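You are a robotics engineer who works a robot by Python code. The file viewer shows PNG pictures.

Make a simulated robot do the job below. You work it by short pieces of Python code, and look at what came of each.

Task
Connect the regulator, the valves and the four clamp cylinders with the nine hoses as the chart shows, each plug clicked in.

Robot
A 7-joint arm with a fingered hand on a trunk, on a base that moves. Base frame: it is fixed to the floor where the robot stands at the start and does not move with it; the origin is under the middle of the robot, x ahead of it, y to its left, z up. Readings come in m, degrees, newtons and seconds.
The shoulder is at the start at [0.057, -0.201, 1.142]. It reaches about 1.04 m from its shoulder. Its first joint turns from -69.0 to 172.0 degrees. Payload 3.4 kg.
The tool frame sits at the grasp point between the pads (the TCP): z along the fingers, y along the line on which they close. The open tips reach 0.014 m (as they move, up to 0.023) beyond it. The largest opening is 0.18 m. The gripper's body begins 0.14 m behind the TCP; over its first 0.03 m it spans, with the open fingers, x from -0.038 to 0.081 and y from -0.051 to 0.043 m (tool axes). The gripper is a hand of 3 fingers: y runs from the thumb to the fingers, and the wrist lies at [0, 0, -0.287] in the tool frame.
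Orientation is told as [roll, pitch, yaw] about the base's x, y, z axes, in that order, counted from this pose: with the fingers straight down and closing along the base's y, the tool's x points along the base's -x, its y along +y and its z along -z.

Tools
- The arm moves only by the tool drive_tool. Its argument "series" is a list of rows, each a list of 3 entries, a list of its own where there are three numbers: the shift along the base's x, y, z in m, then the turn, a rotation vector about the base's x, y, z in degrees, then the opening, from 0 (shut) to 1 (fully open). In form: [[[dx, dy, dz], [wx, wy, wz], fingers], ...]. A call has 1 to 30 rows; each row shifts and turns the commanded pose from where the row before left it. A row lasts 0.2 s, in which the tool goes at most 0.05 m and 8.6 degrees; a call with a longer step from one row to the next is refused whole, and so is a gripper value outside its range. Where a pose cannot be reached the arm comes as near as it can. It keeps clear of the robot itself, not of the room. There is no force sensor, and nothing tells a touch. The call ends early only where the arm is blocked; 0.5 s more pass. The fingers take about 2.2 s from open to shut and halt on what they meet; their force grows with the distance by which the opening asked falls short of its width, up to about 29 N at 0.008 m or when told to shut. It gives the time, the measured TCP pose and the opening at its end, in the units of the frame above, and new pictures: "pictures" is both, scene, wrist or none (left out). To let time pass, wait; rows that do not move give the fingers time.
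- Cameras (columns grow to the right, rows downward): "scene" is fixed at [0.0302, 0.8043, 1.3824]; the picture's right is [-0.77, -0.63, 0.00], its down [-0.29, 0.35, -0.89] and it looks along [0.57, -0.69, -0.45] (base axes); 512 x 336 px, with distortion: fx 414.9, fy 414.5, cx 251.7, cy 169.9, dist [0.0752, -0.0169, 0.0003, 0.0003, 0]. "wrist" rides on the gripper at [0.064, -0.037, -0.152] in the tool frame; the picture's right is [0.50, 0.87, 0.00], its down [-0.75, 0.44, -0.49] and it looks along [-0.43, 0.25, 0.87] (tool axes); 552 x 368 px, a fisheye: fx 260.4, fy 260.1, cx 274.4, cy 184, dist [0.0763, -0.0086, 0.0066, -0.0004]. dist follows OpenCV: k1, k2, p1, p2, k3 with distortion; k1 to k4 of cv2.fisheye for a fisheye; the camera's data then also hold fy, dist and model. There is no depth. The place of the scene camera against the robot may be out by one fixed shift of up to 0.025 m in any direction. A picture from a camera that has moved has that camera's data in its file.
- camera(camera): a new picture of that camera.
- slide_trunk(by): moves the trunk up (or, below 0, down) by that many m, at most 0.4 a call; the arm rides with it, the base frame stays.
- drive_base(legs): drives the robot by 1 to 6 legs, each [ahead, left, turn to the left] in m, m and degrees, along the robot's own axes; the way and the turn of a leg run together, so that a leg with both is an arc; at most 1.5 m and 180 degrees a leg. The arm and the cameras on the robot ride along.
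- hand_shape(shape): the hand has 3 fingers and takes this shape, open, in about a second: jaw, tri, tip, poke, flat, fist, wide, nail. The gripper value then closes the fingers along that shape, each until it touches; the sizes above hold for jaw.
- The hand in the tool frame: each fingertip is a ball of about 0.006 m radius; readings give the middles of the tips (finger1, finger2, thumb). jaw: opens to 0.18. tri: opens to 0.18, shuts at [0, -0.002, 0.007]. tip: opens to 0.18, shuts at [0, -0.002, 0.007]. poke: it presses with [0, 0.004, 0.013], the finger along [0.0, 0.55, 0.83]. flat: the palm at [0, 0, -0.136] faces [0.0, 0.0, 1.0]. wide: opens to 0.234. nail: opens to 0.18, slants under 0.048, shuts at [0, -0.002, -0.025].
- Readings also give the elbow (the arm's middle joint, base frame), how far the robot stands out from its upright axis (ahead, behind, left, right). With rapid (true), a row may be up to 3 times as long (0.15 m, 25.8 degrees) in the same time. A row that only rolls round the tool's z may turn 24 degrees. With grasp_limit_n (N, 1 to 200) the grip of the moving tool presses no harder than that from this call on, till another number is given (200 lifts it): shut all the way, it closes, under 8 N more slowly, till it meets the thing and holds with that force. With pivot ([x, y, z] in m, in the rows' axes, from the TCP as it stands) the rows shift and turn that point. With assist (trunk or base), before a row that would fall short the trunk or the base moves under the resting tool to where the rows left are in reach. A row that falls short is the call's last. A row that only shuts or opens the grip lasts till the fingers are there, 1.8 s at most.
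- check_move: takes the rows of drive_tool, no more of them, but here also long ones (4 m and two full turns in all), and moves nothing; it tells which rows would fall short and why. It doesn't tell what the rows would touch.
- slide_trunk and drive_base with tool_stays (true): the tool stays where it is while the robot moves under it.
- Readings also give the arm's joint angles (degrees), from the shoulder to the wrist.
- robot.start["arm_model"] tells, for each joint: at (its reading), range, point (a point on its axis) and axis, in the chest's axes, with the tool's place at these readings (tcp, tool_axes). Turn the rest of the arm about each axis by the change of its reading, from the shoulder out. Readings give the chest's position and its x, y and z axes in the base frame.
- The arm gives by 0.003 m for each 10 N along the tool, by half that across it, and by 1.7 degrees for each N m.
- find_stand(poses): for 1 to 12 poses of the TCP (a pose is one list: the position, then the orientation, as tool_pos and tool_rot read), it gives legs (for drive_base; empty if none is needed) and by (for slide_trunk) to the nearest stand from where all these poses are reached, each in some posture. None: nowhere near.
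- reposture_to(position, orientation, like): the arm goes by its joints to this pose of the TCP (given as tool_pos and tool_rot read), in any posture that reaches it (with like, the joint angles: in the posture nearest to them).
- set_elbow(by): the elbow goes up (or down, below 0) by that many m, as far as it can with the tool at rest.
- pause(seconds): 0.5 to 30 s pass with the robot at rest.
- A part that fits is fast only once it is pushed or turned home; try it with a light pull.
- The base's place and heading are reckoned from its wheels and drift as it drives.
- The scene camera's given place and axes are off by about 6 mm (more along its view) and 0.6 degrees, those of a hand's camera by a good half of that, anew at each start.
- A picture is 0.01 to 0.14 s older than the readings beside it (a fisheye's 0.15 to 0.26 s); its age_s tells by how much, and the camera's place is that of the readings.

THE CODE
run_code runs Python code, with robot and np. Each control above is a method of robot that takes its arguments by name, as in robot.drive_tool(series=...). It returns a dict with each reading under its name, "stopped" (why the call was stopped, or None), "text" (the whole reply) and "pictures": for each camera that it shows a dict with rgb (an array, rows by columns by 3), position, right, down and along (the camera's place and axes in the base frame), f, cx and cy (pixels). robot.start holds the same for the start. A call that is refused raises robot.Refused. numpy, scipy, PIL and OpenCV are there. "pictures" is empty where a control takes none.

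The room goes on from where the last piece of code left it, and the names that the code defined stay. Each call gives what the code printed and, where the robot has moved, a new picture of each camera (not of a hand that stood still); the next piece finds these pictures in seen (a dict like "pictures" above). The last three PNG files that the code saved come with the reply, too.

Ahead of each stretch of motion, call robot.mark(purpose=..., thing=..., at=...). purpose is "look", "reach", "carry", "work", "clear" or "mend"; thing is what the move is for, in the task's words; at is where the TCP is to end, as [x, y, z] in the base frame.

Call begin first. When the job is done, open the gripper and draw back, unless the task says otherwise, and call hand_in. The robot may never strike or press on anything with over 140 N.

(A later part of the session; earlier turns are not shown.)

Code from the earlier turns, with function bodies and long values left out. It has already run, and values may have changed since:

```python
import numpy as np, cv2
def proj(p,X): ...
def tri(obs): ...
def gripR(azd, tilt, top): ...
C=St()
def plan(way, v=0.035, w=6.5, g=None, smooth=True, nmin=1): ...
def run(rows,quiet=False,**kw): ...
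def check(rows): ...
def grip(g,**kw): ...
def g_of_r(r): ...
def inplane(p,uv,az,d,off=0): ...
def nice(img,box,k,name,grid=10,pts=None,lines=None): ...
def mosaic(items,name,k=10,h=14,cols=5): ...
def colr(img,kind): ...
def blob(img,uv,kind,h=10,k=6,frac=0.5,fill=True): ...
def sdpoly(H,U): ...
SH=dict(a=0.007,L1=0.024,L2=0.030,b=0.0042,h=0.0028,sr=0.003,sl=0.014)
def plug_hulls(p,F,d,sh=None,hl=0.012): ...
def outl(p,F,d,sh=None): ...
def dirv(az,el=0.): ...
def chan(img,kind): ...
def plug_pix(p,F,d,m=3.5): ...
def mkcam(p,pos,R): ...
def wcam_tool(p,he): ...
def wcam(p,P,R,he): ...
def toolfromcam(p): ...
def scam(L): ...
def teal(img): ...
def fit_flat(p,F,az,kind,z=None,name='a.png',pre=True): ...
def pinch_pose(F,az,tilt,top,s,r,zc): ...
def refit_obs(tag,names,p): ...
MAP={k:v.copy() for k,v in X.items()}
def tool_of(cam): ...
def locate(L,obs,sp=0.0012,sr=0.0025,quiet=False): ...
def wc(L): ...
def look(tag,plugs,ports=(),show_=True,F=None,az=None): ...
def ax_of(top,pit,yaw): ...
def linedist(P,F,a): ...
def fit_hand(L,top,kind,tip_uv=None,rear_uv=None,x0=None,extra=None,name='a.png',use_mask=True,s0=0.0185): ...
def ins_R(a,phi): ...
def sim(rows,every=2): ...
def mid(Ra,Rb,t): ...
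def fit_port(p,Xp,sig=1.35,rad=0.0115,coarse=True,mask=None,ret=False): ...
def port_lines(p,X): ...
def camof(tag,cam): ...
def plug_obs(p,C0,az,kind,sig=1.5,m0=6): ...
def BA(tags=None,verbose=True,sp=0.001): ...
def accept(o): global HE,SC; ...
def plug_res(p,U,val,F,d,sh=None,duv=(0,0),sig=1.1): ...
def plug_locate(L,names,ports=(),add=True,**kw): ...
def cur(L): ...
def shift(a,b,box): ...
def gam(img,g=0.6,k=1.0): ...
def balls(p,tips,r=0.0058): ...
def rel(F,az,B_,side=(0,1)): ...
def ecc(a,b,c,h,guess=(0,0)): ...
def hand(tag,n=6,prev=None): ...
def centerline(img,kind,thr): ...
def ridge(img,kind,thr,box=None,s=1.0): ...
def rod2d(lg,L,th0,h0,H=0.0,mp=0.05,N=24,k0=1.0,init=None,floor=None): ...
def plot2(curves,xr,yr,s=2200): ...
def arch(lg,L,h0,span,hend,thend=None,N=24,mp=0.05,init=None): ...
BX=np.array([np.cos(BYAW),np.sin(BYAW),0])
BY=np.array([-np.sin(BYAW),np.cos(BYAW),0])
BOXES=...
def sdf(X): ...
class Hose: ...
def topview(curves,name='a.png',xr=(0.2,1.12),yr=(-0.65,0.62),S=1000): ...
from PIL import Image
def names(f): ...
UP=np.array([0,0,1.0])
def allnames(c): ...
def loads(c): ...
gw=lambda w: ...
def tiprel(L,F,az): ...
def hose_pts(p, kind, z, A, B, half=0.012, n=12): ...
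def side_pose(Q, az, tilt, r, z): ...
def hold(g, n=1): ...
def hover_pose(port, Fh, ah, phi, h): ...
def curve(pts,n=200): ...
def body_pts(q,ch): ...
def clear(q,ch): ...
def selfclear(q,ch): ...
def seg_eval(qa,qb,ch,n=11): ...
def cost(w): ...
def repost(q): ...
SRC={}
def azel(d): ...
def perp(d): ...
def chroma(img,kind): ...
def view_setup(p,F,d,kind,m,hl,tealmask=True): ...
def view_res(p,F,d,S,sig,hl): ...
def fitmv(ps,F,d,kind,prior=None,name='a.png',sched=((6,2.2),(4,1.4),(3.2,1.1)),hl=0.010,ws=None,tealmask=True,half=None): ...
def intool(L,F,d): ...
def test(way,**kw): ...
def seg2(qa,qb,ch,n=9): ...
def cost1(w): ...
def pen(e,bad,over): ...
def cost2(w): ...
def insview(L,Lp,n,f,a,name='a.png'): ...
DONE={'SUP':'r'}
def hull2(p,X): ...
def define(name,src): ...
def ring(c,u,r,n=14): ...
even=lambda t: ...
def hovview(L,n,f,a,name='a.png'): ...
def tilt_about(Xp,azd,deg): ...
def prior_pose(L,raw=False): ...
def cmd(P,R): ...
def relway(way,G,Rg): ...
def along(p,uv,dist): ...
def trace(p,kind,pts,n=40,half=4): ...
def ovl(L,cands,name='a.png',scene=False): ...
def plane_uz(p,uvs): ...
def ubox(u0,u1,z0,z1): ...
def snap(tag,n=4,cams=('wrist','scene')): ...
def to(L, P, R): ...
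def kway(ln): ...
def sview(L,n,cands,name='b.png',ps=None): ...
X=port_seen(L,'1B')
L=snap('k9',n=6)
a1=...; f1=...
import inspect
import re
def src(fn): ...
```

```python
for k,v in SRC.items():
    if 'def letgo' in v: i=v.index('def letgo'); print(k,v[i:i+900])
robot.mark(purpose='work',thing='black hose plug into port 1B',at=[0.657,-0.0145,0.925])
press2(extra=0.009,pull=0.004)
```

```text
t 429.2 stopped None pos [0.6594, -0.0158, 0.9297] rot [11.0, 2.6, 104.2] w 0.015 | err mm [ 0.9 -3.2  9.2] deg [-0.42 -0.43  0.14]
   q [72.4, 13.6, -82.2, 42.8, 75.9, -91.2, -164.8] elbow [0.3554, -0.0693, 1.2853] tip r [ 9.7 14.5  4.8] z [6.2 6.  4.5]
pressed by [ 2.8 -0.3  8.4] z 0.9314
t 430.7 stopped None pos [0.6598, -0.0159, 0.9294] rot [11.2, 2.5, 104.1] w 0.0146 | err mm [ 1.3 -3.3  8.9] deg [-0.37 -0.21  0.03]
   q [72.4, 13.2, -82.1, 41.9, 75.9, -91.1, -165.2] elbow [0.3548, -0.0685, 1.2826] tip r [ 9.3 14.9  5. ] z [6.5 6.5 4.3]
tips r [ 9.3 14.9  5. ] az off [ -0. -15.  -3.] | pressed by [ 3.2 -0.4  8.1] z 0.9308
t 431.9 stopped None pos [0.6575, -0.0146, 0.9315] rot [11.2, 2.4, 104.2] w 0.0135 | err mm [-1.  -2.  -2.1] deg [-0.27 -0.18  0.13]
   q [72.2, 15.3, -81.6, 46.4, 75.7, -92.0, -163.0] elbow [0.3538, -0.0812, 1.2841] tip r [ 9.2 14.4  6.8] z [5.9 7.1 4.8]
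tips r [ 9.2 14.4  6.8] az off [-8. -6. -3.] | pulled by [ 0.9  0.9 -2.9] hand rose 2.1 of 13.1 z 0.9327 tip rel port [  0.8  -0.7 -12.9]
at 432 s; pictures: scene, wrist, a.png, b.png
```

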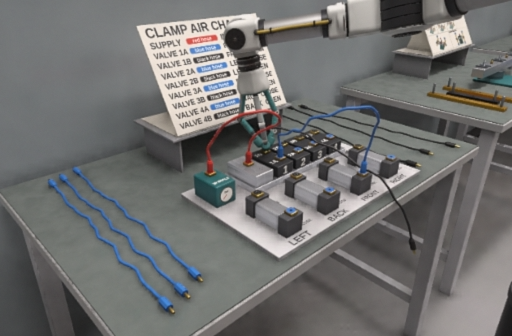

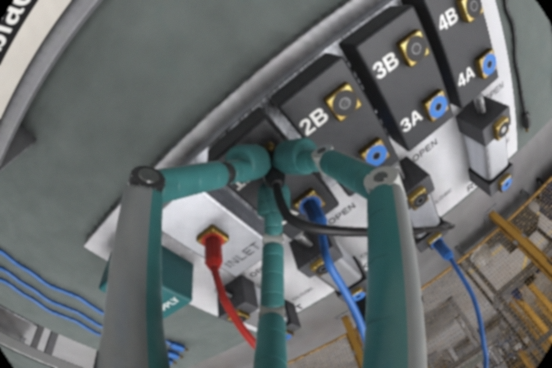

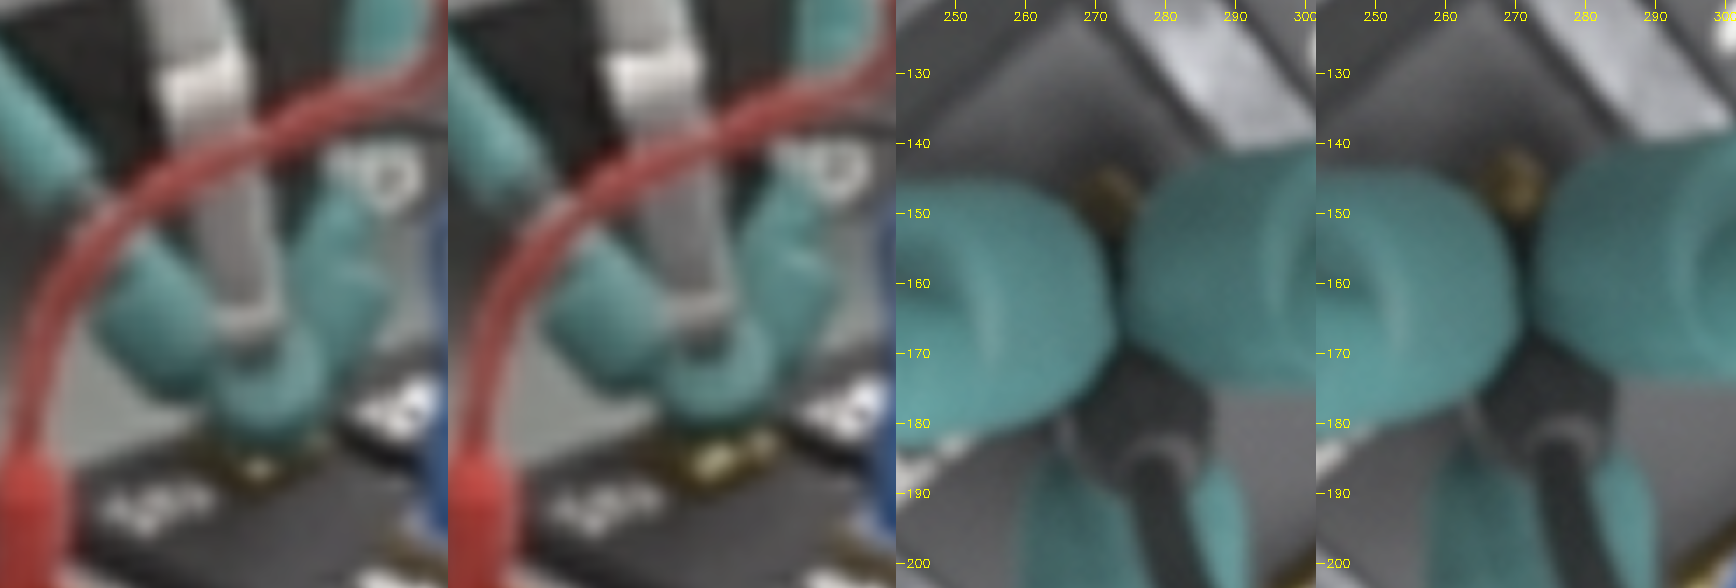

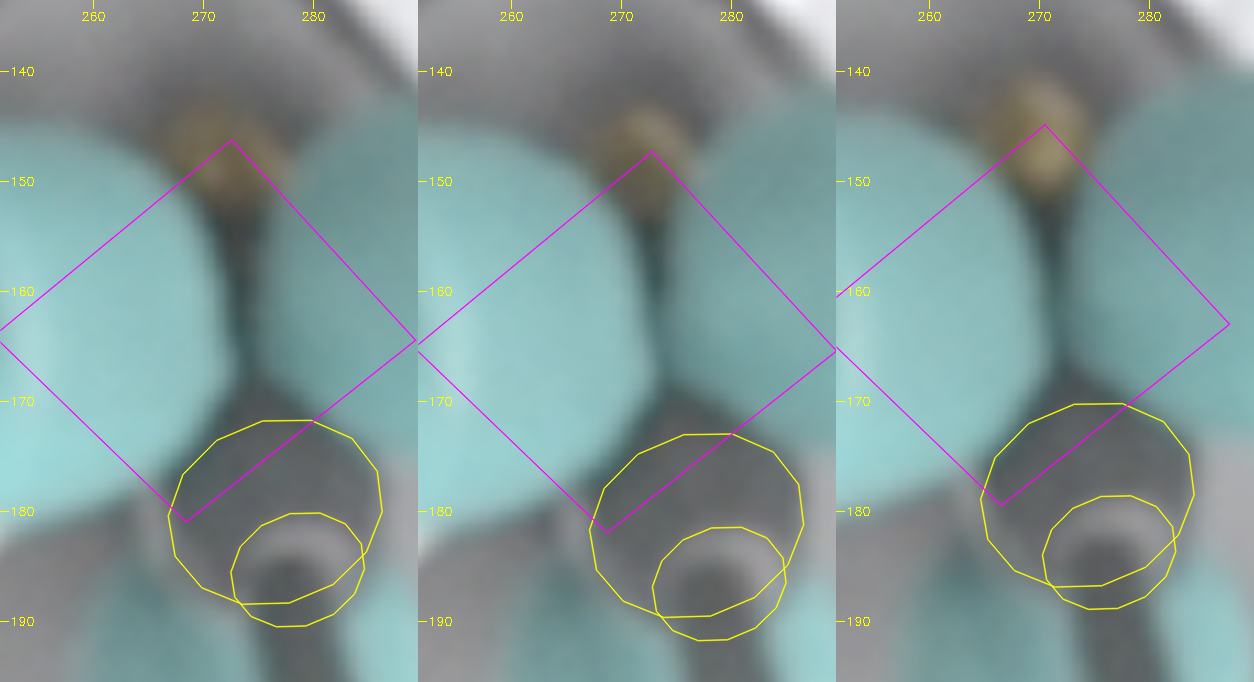

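```python
robot.mark(purpose='work',thing='black hose plug in port 1B',at=(C.p).round(3).tolist())
n='1B'; X=INS['X']; e2=C.p-C.cp-INS['e0']
g=g_of_r(0.019)
rows=[[[0,0,float(e2[2])],[0,0,0],0]]+hold(g,3)
run(rows,grasp_limit_n=14)
Lo=snap('open1B',n=4); aloc(Lo,skip=(n,)); print(spiral())
p=wc(Lo); Pt,Rt=cur(Lo)
im=gam(p['rgb'],0.5,1.5); box=(248,132,296,198)
sq=np.array([X+0.0102*(BX*i+BY*j) for i,j in ((1,1),(1,-1),(-1,-1),(-1,1),(1,1))])
ex=[(lambda U:(np.vstack([U,U[:1]]),(255,255,0)))(proj(p,ring(X+UP*l,UP,r,24))) for l,r in ((0,SH['a']),(SH['L1'],SH['a']),(SH['L2'],SH['b']))]
Image.fromarray(np.hstack([nice(im,box,12,None,10),nice(im,box,12,None,10,lines=ex+[(proj(p,sq),(255,0,255))])])).save('a.png')
ps=scam(Lo); c=proj(ps,MAP[n])[0].astype(int); box=(c[0]-22,c[1]-26,c[0]+22,c[1]+12); im=gam(ps['rgb'],0.6,1.3)
Image.fromarray(np.hstack([nice(im,box,18,None,5),nice(im,box,18,None,5,lines=outl(ps,X,-UP))])).save('b.png')
```

```text
t 433.6 stopped None pos [0.6579, -0.0142, 0.9294] rot [11.1, 2.4, 104.2] w 0.0259 | err mm [-0.6 -1.6 -1.3] deg [-0.25 -0.28  0.14]
   q [72.1, 15.0, -81.7, 46.0, 75.7, -91.8, -163.2] elbow [0.3532, -0.08, 1.2818] tip r [19.3 18.3 18.5] z [6.8 7.1 7.9]
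located [ 0.6595 -0.0081  0.9303] vs prior [0.8 0.9 0.2] {'2B': 0.4, '3A': 1.0, '3B': 0.9, '4A': 0.8}
tips r [19.3 18.3 18.5] az off [-3. -2.  1.]
at 434 s; pictures: scene, wrist, a.png, b.png
```

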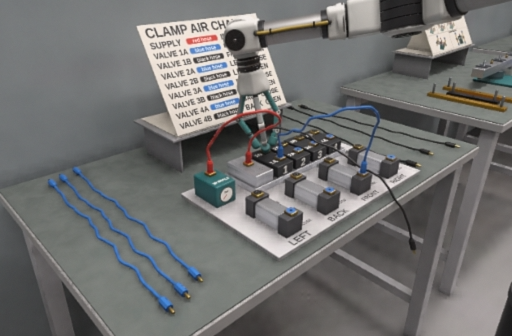

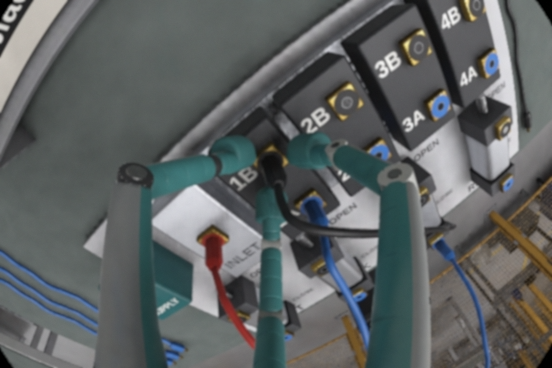

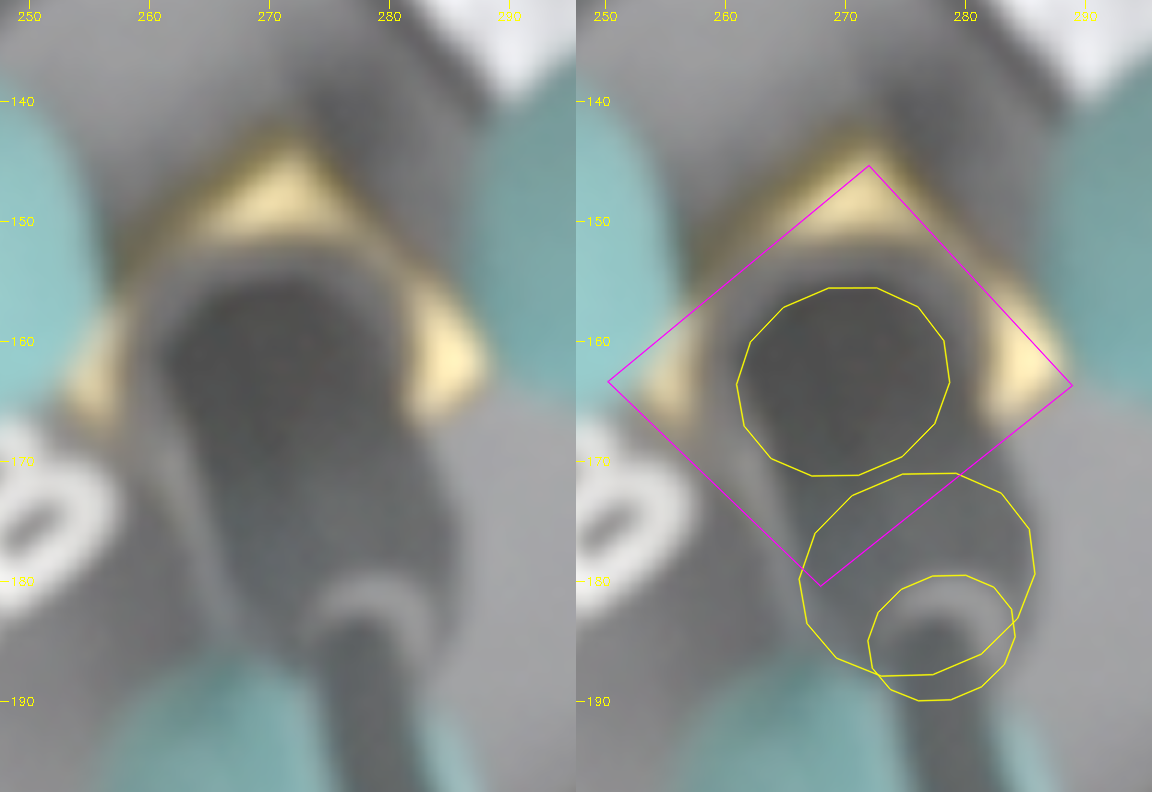

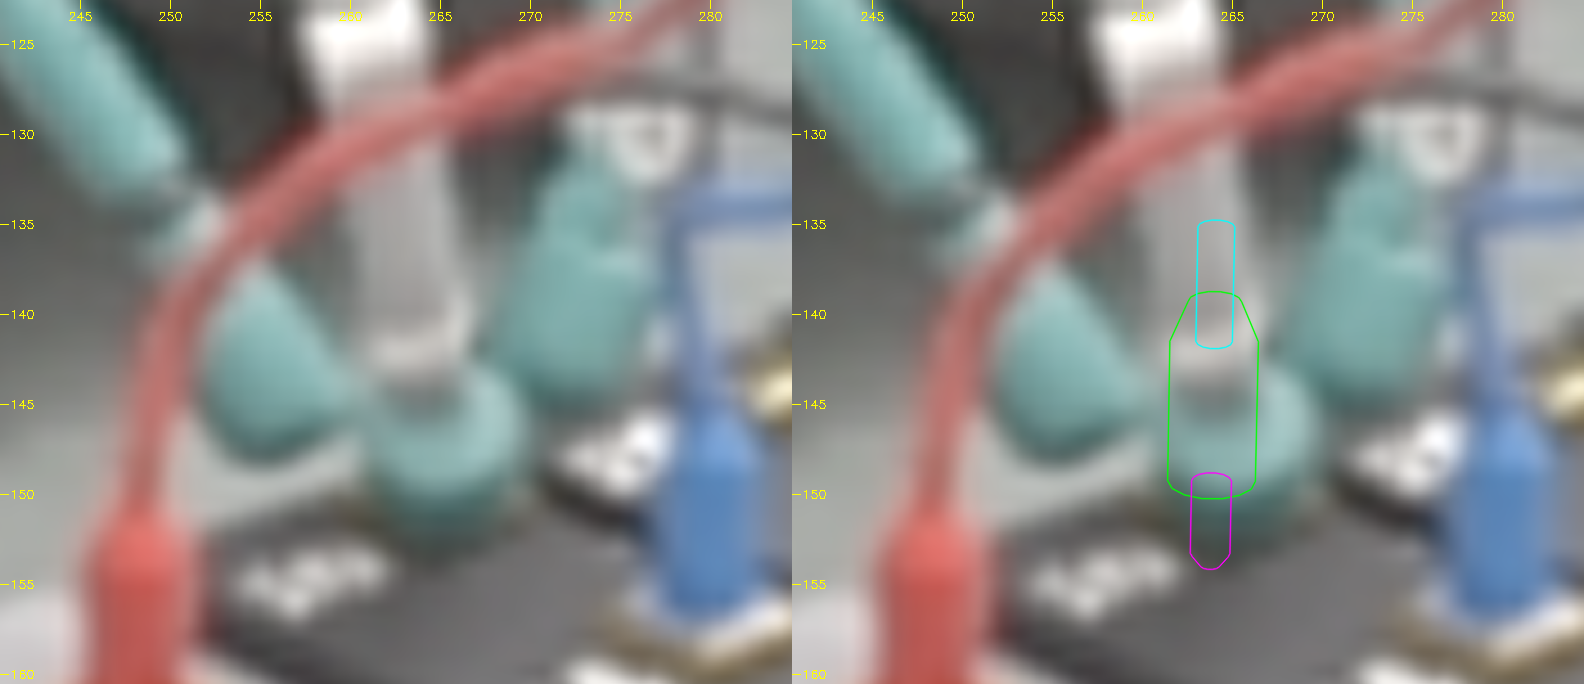

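```python
DONE.add('1B')
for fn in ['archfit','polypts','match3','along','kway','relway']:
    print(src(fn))
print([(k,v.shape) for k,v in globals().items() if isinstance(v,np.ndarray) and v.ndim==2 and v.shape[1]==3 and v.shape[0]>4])
import dis
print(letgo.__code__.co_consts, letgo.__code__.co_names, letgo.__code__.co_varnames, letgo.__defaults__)
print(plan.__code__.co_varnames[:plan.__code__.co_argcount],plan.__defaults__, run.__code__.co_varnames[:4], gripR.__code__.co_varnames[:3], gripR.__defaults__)
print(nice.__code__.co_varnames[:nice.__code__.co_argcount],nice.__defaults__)
print(BOXES)
```

```text
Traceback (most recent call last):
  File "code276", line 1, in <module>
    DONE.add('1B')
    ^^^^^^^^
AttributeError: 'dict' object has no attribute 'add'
at 434 s; pictures: none, as the robot has not moved
```

```python
DONE['1B']='k'
ps=scam(Lo); pw=wc(Lo)
nice(gam(ps['rgb'],0.7,1.1),(195,85,435,260),6,'a.png',20)
nice(gam(pw['rgb'],0.65,1.15),(190,150,552,368),4,'b.png',20)
```

```text
at 434 s; pictures: a.png, b.png
```

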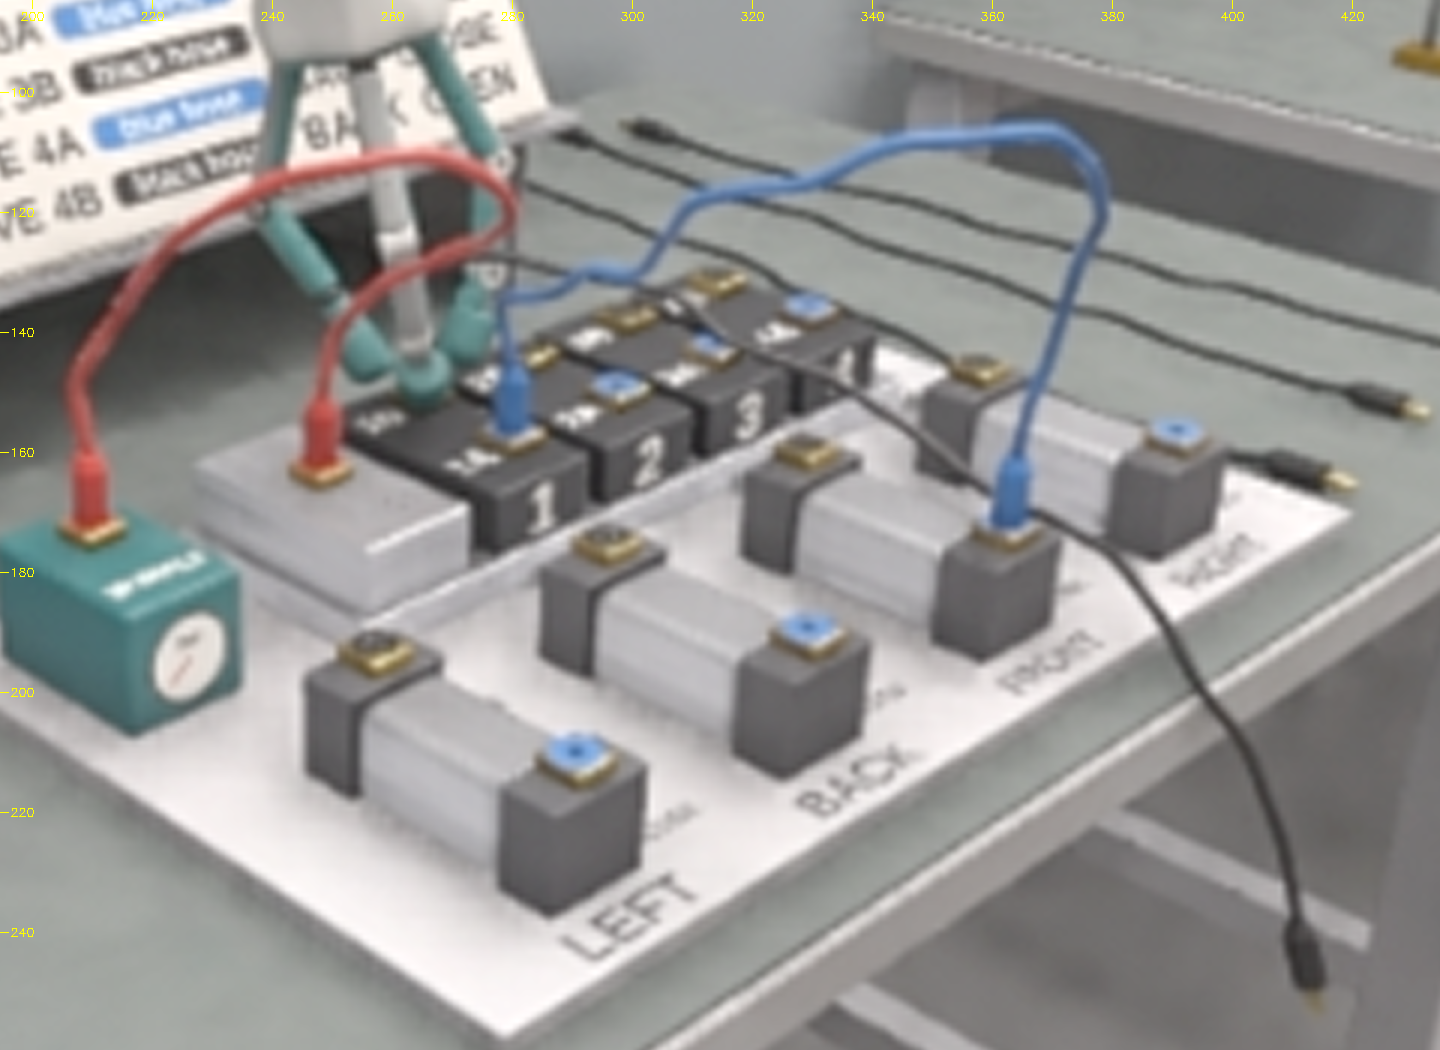

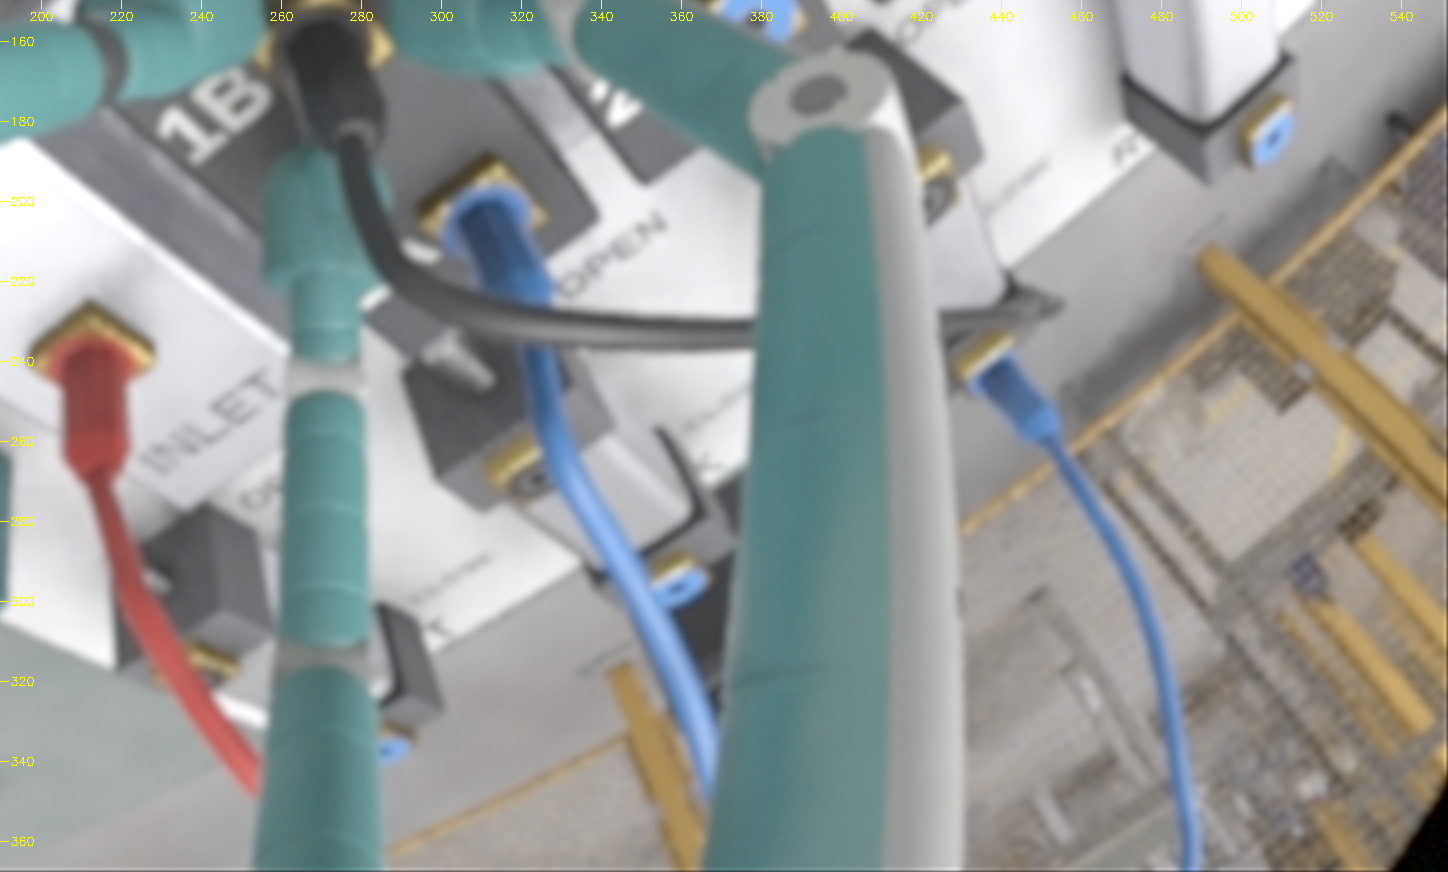

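```python
np.set_printoptions(suppress=True,linewidth=170)
kS=[(268,127),(282,128),(300,133),(315,140),(335,149),(355,161),(368,171),(380,177),(390,190),(396,201),(403,210),(409,225),(411,237)]
print(match3(pw,[(290,217),(310,228),(340,232),(378,233),(428,231)],ps,kS).round(3))
bS=[(280,145),(280,134),(293,129),(302,129),(311,117),(328,115),(345,108),(368,106),(378,114),(377,124),(372,140),(365,160)]
print(match3(pw,[(325,250),(340,283),(356,312),(367,345)],ps,bS[:6]).round(3))
print(match3(pw,[(466,283),(479,310),(487,360)],ps,bS[6:]).round(3))
A=archfit(ps,bS[2:-2],'1A','FC'); print(A[-30].round(3)); print(A[30].round(3))
rS=[(207,148),(215,135),(225,123),(240,115),(262,110),(275,113),(280,120),(272,127),(258,131),(249,140)]
A2=archfit(ps,rS[1:-1],'SUP','INL')
for dd in (0.9,0.95,1.0,1.05,1.1,1.15,1.2): print(along(ps,(413,249),dd).round(3))
```

```text
[[ 0.655 -0.008  0.973  3.965]
 [ 0.644 -0.011  0.978  0.075]
 [ 0.627 -0.019  0.979  0.089]
 [ 0.598 -0.033  0.976  0.092]
 [ 0.522 -0.06   0.955  0.07 ]]
[[0.591 0.008 0.952 0.012]
 [0.588 0.01  0.981 0.108]
 [0.565 0.018 0.995 0.106]
 [0.538 0.032 1.012 0.064]]
[[ 0.384 -0.058  0.971  0.13 ]
 [ 0.376 -0.05   1.006  0.053]
 [ 0.361 -0.024  1.059  0.048]]
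[(-70, np.float64(182.0)), (-60, np.float64(1.11)), (-50, np.float64(0.7)), (-40, np.float64(0.56)), (-30, np.float64(0.49)), (-20, np.float64(0.45)), (-10, np.float64(0.43)), (0, np.float64(0.42)), (10, np.float64(0.41)), (20, np.float64(0.41)), (30, np.float64(0.41)), (40, np.float64(0.42)), (50, np.float64(0.44)), (60, np.float64(0.46)), (70, np.float64(0.51))]
[[ 0.597 -0.001  0.968]
 [ 0.556  0.006  1.   ]
 [ 0.533  0.002  1.004]
 [ 0.501  0.018  1.047]
 [ 0.46   0.013  1.06 ]
 [ 0.42   0.017  1.085]
 [ 0.372  0.01   1.098]
 [ 0.355 -0.006  1.08 ]
 [ 0.36  -0.022  1.052]
 [ 0.395 -0.064  0.965]]
[[ 0.597 -0.001  0.968]
 [ 0.573 -0.021  0.987]
 [ 0.552 -0.029  0.99 ]
 [ 0.541 -0.05   1.019]
 [ 0.504 -0.067  1.028]
 [ 0.471 -0.089  1.047]
 [ 0.423 -0.11   1.056]
 [ 0.396 -0.111  1.042]
 [ 0.391 -0.1    1.022]
 [ 0.395 -0.064  0.965]]
[(-70, np.float64(7.67)), (-60, np.float64(1.17)), (-50, np.float64(0.63)), (-40, np.float64(0.5)), (-30, np.float64(0.45)), (-20, np.float64(0.43)), (-10, np.float64(0.43)), (0, np.float64(0.43)), (10, np.float64(0.44)), (20, np.float64(0.44)), (30, np.float64(0.45)), (40, np.float64(0.47)), (50, np.float64(0.49)), (60, np.float64(0.52)), (70, np.float64(0.56))]
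[0.207 0.09  0.86 ]
[0.216 0.051 0.831]
[0.226 0.011 0.803]
[ 0.236 -0.029  0.774]
[ 0.245 -0.069  0.745]
[ 0.255 -0.109  0.717]
[ 0.265 -0.149  0.688]
at 434 s; pictures: none, as the robot has not moved
```

```python
HOS={}
HOS['H1']=np.array([MAP['1A']+UP*0.02,[0.597,-0.001,0.968],[0.588,0.008,0.981],[0.565,0.018,0.995],[0.538,0.02,1.012],[0.501,0.02,1.047],[0.46,0.018,1.06],[0.42,0.017,1.085],[0.372,0.01,1.098],[0.355,-0.006,1.08],[0.361,-0.024,1.055],[0.376,-0.05,1.006],[0.386,-0.06,0.97],MAP['FC']+UP*0.02])
print(A2[-40].round(3))
HOS['R']=np.vstack([MAP['SUP']+UP*0.02,A2[-40],MAP['INL']+UP*0.02])
HOS['K']=np.array([MAP['1B']+UP*0.03,[0.654,-0.009,0.968],[0.644,-0.011,0.978],[0.627,-0.019,0.979],[0.598,-0.033,0.976],[0.522,-0.06,0.955],[0.42,-0.095,0.90],[0.35,-0.11,0.87],[0.30,-0.11,0.835],[0.27,-0.11,0.79],[0.255,-0.11,0.72]])
define('fly','''
def allh(skip=()): return np.vstack([polypts(v,8) for k,v in HOS.items() if k not in skip])
BODY=np.array([[0,0,-0.16,0.052],[0,0,-0.21,0.052],[0,0,-0.27,0.055],[0.064,-0.037,-0.165,0.028]])
def bodyclear(rows,X):
    P_,R_,G_=poses_of(rows); out=[]
    for P,R in zip(P_,R_):
        P,R=uncmd(P,R); A=P+BODY[:,:3]@R.T; out.append(round(1e3*(np.linalg.norm(A[:,None]-X[None],axis=2).min(1)-BODY[:,3]-0.003).min()))
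    return out
def thR(th,az=0,ln=0): return tl(frame_top(-UP,dirv(th)),az,ln)
def prep(way,box=3,v=0.04,w=8.4,skip=()):
    rows=plan2(way,box=box,v=v,w=w); t=robot.check_move(series=longrows(way))['text']; X=allh(skip); pc=np.array(pathclear(rows,X))
    print(len(rows),t[:200]); print('hose ',pc[:,0]); print('solid',pc[:,1]); print('body ',np.array(bodyclear(rows,X))); return rows
''')
g=g_of_r(0.022)
way=[(C.cp+UP*0.02,C.cR,g),(C.cp+UP*0.06+[0.004,0,0],C.cR,g)]+[cmd(np.array(P),R)+(g,) for P,R in [([0.65,-0.035,1.045],thR(362)),([0.56,-0.125,1.075],thR(315)),([0.41,-0.185,1.05],thR(255)),([0.285,-0.165,0.97],thR(208,180,5)),([0.218,-0.125,0.825],thR(184))]]
rows=prep(way); testrows(rows)
```

```text
[[0.665 0.189 0.975]
 [0.623 0.21  1.031]
 [0.592 0.21  1.066]
 [0.572 0.185 1.081]
 [0.557 0.13  1.081]
 [0.561 0.076 1.059]
 [0.577 0.032 1.026]
 [0.597 0.036 1.004]
 [0.61  0.076 1.002]
 [0.641 0.078 0.968]]
29 every row is in reach
fingertips at the last pose, as now bent (base frame): [[0.224, -0.115, 0.816], [0.227, -0.148, 0.816], [0.197, -0.134, 0.816]]
hose  [ 11  10   9   5  25  43  56  64  73  86  97 106 111 114 118 116 110 106 100  93  85  83  85  86  89  71  52  45  42  40]
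solid [ 10  16  36  65  97 117 131 136 141 147 151 152 150 148 147 144 140 136 127 116 101  87  77  72  67  59  43  38  42  45]
body  [ 65  72  91 108 128 142 154 162 171 177 183 186 183 178 175 173 173 171 164 153 140 129 121 114 107 102 104 111 117 116]
4 [ 0.66 -0.03  1.02] [  75.   26.  -77.   66.   77.  -96. -150.] e 0.2 0.0 dq 11 clear 0.080
8 [ 0.6  -0.09  1.06] [  72.   44.  -71.   91.   77.  -97. -113.] e 0.1 0.0 dq 9 clear 0.123
12 [ 0.53 -0.14  1.07] [ 68.  58. -67. 106.  80. -97. -78.] e 0.1 0.0 dq 9 clear 0.133
16 [ 0.45 -0.18  1.05] [ 62.  71. -65. 121.  81. -92. -43.] e 0.1 0.0 dq 9 clear 0.122
20 [ 0.36 -0.18  1.02] [ 54.  81. -68. 132.  78. -85.  -6.] e 0.1 0.0 dq 10 clear 0.084
24 [ 0.27 -0.16  0.94] [ 44.  86. -76. 140.  66. -74.  32.] e 0.1 0.0 dq 9 clear 0.059
28 [ 0.22 -0.13  0.83] [ 28.  80. -87. 136.  36. -62.  65.] e 0.0 0.0 dq 5 clear 0.027
29 [ 0.22 -0.13  0.82] [ 27.  80. -87. 136.  35. -61.  67.] e 0.0 0.0 dq 2 clear 0.028
at 434 s; pictures: scene, wrist
```

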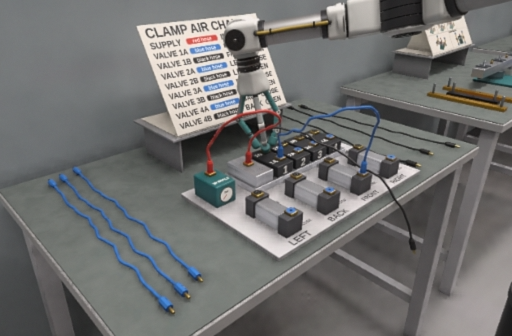

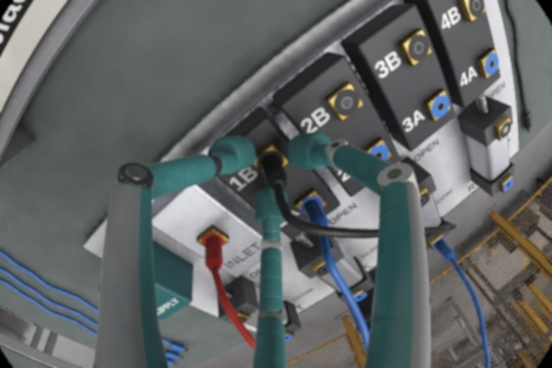

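```python
robot.mark(purpose='clear',thing='black hose plug in port 1B',at=(C.cp+UP*0.08).round(3).tolist())
run(plan([(C.cp+UP*0.012,C.cR,g),(C.cp+UP*0.08+[0.003,0,0],C.cR,g)],v=0.025))
Lu=snap('up1B',n=3); aloc(Lu,skip=('1B',))
way=[cmd(np.array(P),R)+(g,) for P,R in [([0.645,-0.04,1.05],thR(360)),([0.56,-0.125,1.075],thR(315)),([0.41,-0.185,1.05],thR(255)),([0.285,-0.165,0.97],thR(208,180,5)),([0.218,-0.125,0.825],thR(184))]]
rows=prep(way)
robot.mark(purpose='reach',thing="black hose's free plug",at=way[-1][0].round(3).tolist())
run(rows); L=still('k2b'); pw=wc(L); ps2=scam(L)
p=wc(Lu); X=MAP['1B']; c=proj(p,X)[0].astype(int); box=(c[0]-22,c[1]-22,c[0]+22,c[1]+30); im=gam(p['rgb'],0.5,1.5)
ex=[(lambda U:(np.vstack([U,U[:1]]),(255,255,0)))(proj(p,ring(X+UP*l,UP,r,24))) for l,r in ((0,SH['a']),(SH['L1'],SH['a']),(SH['L2'],SH['b']))]
ps=scam(L); c=proj(ps,X)[0].astype(int); box2=(c[0]-22,c[1]-18,c[0]+24,c[1]+13); im2=gam(ps['rgb'],0.6,1.3)
Image.fromarray(np.hstack([nice(im,box,12,None,10),nice(im,box,12,None,10,lines=ex)])).save('a.png')
Image.fromarray(np.hstack([nice(im2,box2,18,None,5),nice(im2,box2,18,None,5,lines=outl(ps,X,-UP)+outl(ps,MAP['1A'],-UP)+outl(ps,MAP['INL'],-UP))])).save('b.png')
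```

```text
t 435.0 stopped None pos [0.6596, -0.0122, 1.0098] rot [11.0, 2.4, 104.2] w 0.0321 | err mm [-1.9  0.4 -0.9] deg [-0.23 -0.38  0.14]
   q [77.7, 18.8, -80.7, 54.3, 78.9, -98.5, -159.2] elbow [0.3573, -0.1035, 1.3182] tip r [22.5 21.8 22.3] z [7.3 6.8 7.4]
located [ 0.6603 -0.0071  1.0055] vs prior [-1.  -0.3 -5.2] {'LO': 0.9, 'BC': 0.3, 'BO': 1.5, 'RC': 0.6, 'RO': 0.7, '2A': 0.3, '2B': 1.3, '3A': 0.4, '3B': 1.4, '4A': 0.4}
28 every row is in reach
fingertips at the last pose, as now bent (base frame): [[0.225, -0.113, 0.816], [0.228, -0.151, 0.816], [0.194, -0.134, 0.816]]
hose  [ 24  25  31  42  53  63  71  80  92 102 108 112 115 120 114 109 105  99  91  85  83  85  86  90  70  52  45  42  40]
solid [ 89  92 101 115 128 136 141 145 150 152 152 149 149 146 143 139 134 125 113  99  85  76  72  67  58  43  38  42  45]
body  [128 129 133 141 151 160 169 175 180 185 186 181 177 174 173 172 170 162 150 138 128 120 113 106 102 104 112 118 116]
t 442.0 stopped None pos [0.2156, -0.1325, 0.8223] rot [-0.3, 0.0, -85.8] w 0.0321 | err mm [-1.6 -1.8 -1.5] deg [-0.02  0.3   0.11]
   q [31.7, 79.7, -91.6, 135.8, 35.1, -61.4, 67.2] elbow [0.0422, -0.3811, 1.307] tip r [23.4 21.8 22.3] z [7.2 6.8 7.4]
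at 442 s; pictures: scene, wrist, a.png, b.png
```

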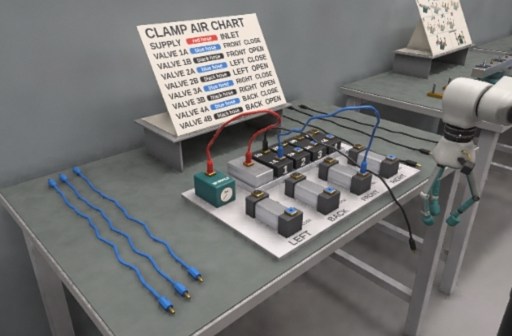

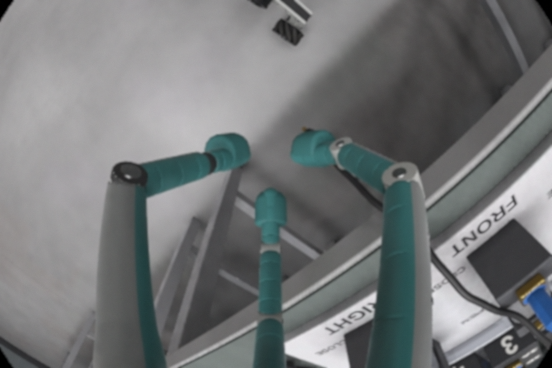

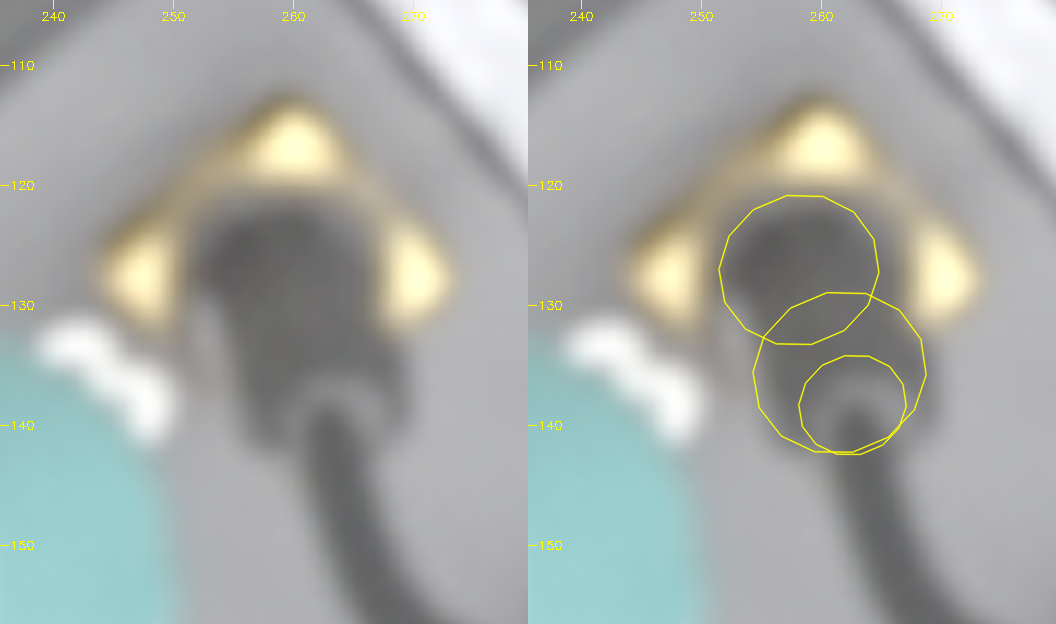

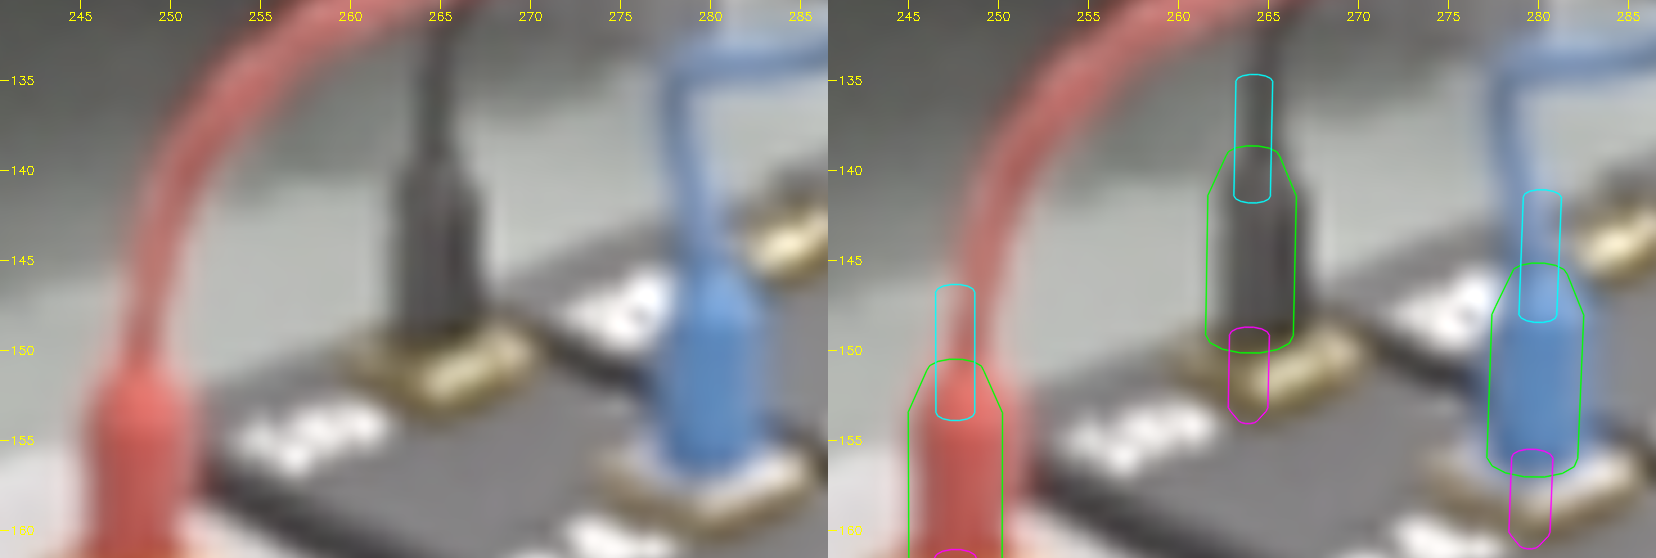

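```python
ps2=scam2(L)
a_=nice(gam(pw['rgb'],0.6,1.3),(285,115,395,215),8,None,10); b_=nice(gam(ps2['rgb'],0.7,1.2),(392,210,432,260),16,None,5)
Image.fromarray(np.hstack([a_,b_])).save('a.png')
print(tri([(pw,(306,129.5)),(ps2,(413.8,252.5))]))
print(match3(pw,[(340,170),(360,190),(380,208),(435,258),(465,295)],ps2,kS).round(4))
```

```text
cap shift [-1.53 -1.3 ] rms 0.25
(array([ 0.24965044, -0.11039994,  0.7048967 ]), [array([-1.5, -1.1]), array([-0.8, -0.5])])
[[ 0.2746 -0.1075  0.7844  0.0418]
 [ 0.2872 -0.1057  0.8081  0.0985]
 [ 0.3004 -0.1039  0.8246  0.0602]
 [ 0.3334 -0.0985  0.8661  0.0863]
 [ 0.364  -0.1014  0.8866  0.0759]]
at 442 s; pictures: a.png
```

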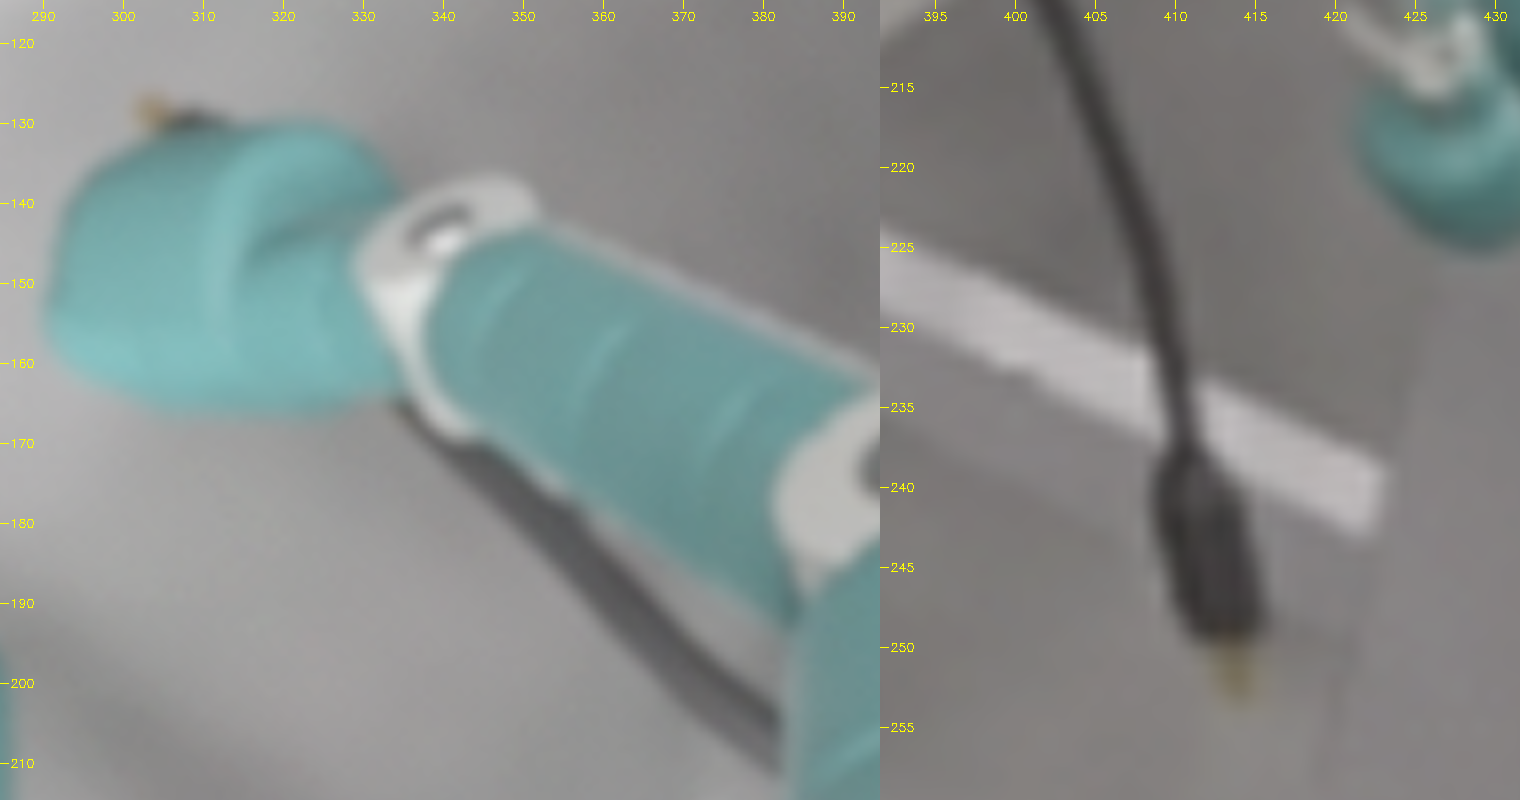

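```python
T,e=tri([(pw,(303,128)),(ps2,(414,253))]); print(T,e)
Rr=min((along(ps2,(410.7,238),dd) for dd in np.arange(1.1,1.25,0.001)),key=lambda X:abs(X[1]-(T[1]+0.001))); print(Rr,np.linalg.norm(Rr-T))
d=(T-Rr)/np.linalg.norm(T-Rr); F=T-d*0.0135; print(F,azel(d))
HOS['K']=np.vstack([HOS['K'][:6],[0.364,-0.1014,0.8866],[0.3334,-0.0985,0.866],[0.3004,-0.104,0.8246],[0.287,-0.1057,0.808],[0.2746,-0.1075,0.7844],Rr])
Rg=frame_top(dirv(176,-89),dirv(181))
L2,F2,d2=reach(L,F,d,Rg,allh(),'k',via=[(np.array([0.238,-0.112,0.79]),Rg)],what="black hose's free plug")
```

```text
[ 0.24788545 -0.11132415  0.70269345] [array([-0.5, -0.4]), array([-0.3, -0.2])]
[ 0.26187666 -0.11021795  0.74248672] 0.042195752173430995
[ 0.25236176 -0.11097023  0.71542481] (np.float64(-175.47937289909277), np.float64(-70.57252553134205))
7 True every row is in reach
fingertips at the last pose, as now bent (base frame): [[0.266, -0.097, 0.73], hose/table clear [10  1] [11  1]
[[45 42 31 19 11 10 10 11]
 [45 42 34 22  8  1  1  1]]
at 442 s; pictures: scene, wrist
```

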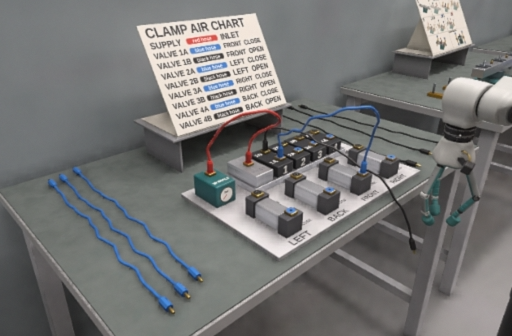

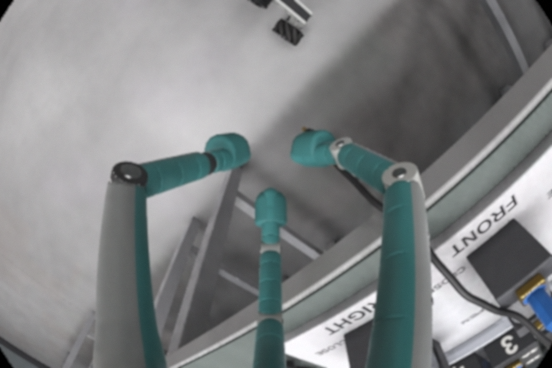

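```python
Rg=frame_top(dirv(-2,-87),dirv(181))
L2,F2,d2=reach(L,F,d,Rg,allh(),'k',via=[(np.array([0.236,-0.112,0.79]),Rg)],s=0.0155,what="black hose's free plug")
```

```text
7 True every row is in reach
fingertips at the last pose, as now bent (base frame): [[0.266, -0.097, 0.73], hose/table clear [10  7] [11  7]
t 443.8 stopped None pos [0.2559, -0.1199, 0.7351] rot [2.8, -0.1, -89.1] w 0.0309 | err mm [-0.7 -4.8 -2.1] deg [ 0.08  0.46 -0.1 ]
   q [27.7, 68.2, -91.3, 120.5, 28.7, -56.0, 72.3] elbow [0.0704, -0.3534, 1.2394] tip r [20.7 21.1 22.3] z [6.9 7.2 7.4]
cap shift [-0.94 -1.56] rms 0.22
F [ 0.2532 -0.1108  0.7135] az,el [-177.4  -68.1] sd [0.4 0.6 1.4] [0.5 0.8] rad/off [-0.02  0.   -0.   -0.01  0.22  0.01] cost 71
in tool: s 17.4 off [2.7 2.1] alpha 24.7 dir -91
at 444 s; pictures: scene, wrist, a.png
```

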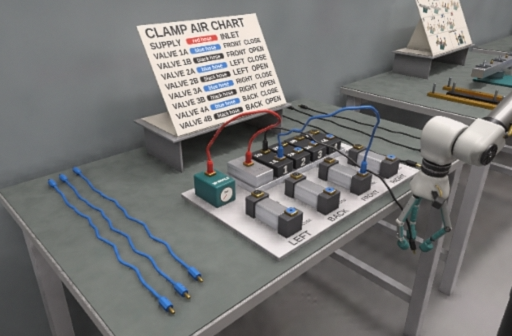

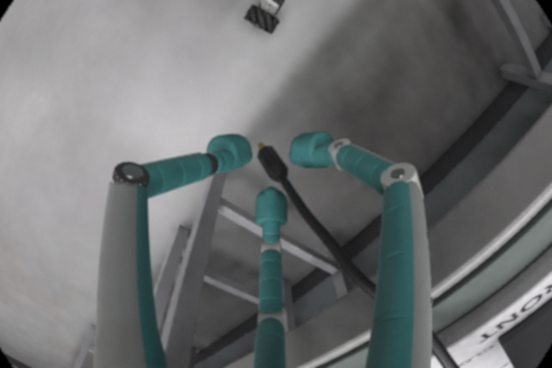

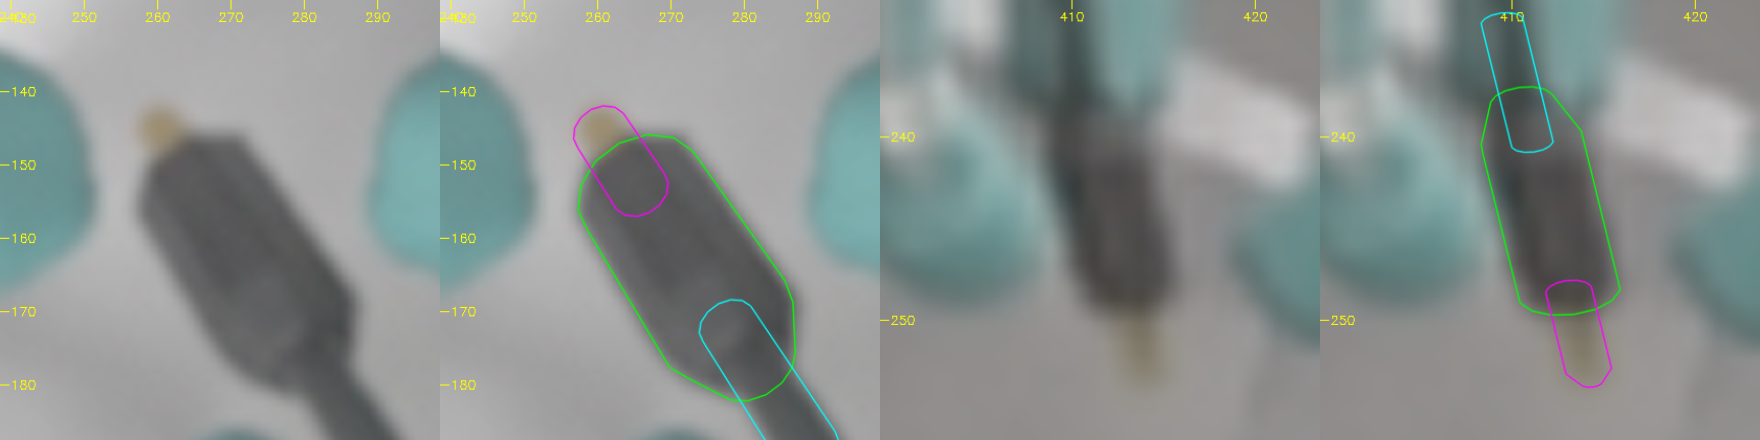

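```python
L3=light(L2,F2,d2,s=0.0152,pit=20)
```

```text
shift [ 1.2  2.3 -2.6]
t 444.6 stopped None pos [0.2573, -0.1171, 0.733] rot [2.8, 0.0, -89.1] w 0.0227 | err mm [-0.5 -4.3 -1.6] deg [ 0.18  0.46 -0.1 ]
   q [27.8, 67.6, -91.3, 120.0, 28.8, -56.1, 72.3] elbow [0.0695, -0.3553, 1.2373] tip r [12.6 10.9 14. ] z [4.9 4.7 4.7]
t 446.3 stopped None pos [0.2572, -0.1174, 0.733] rot [2.8, 0.0, -89.1] w 0.0123 | err mm [-0.6 -4.6 -1.6] deg [ 0.18  0.46 -0.1 ]
   q [27.8, 67.6, -91.3, 120.0, 28.8, -56.1, 72.3] elbow [0.0739, -0.3554, 1.2386] tip r [13.5 10.9 11.2] z [7.3 7.  7.3]
tips r [13.5 10.9 11.2] az off [ 1.  2. -1.]
at 446 s; pictures: scene, wrist, a.png
```

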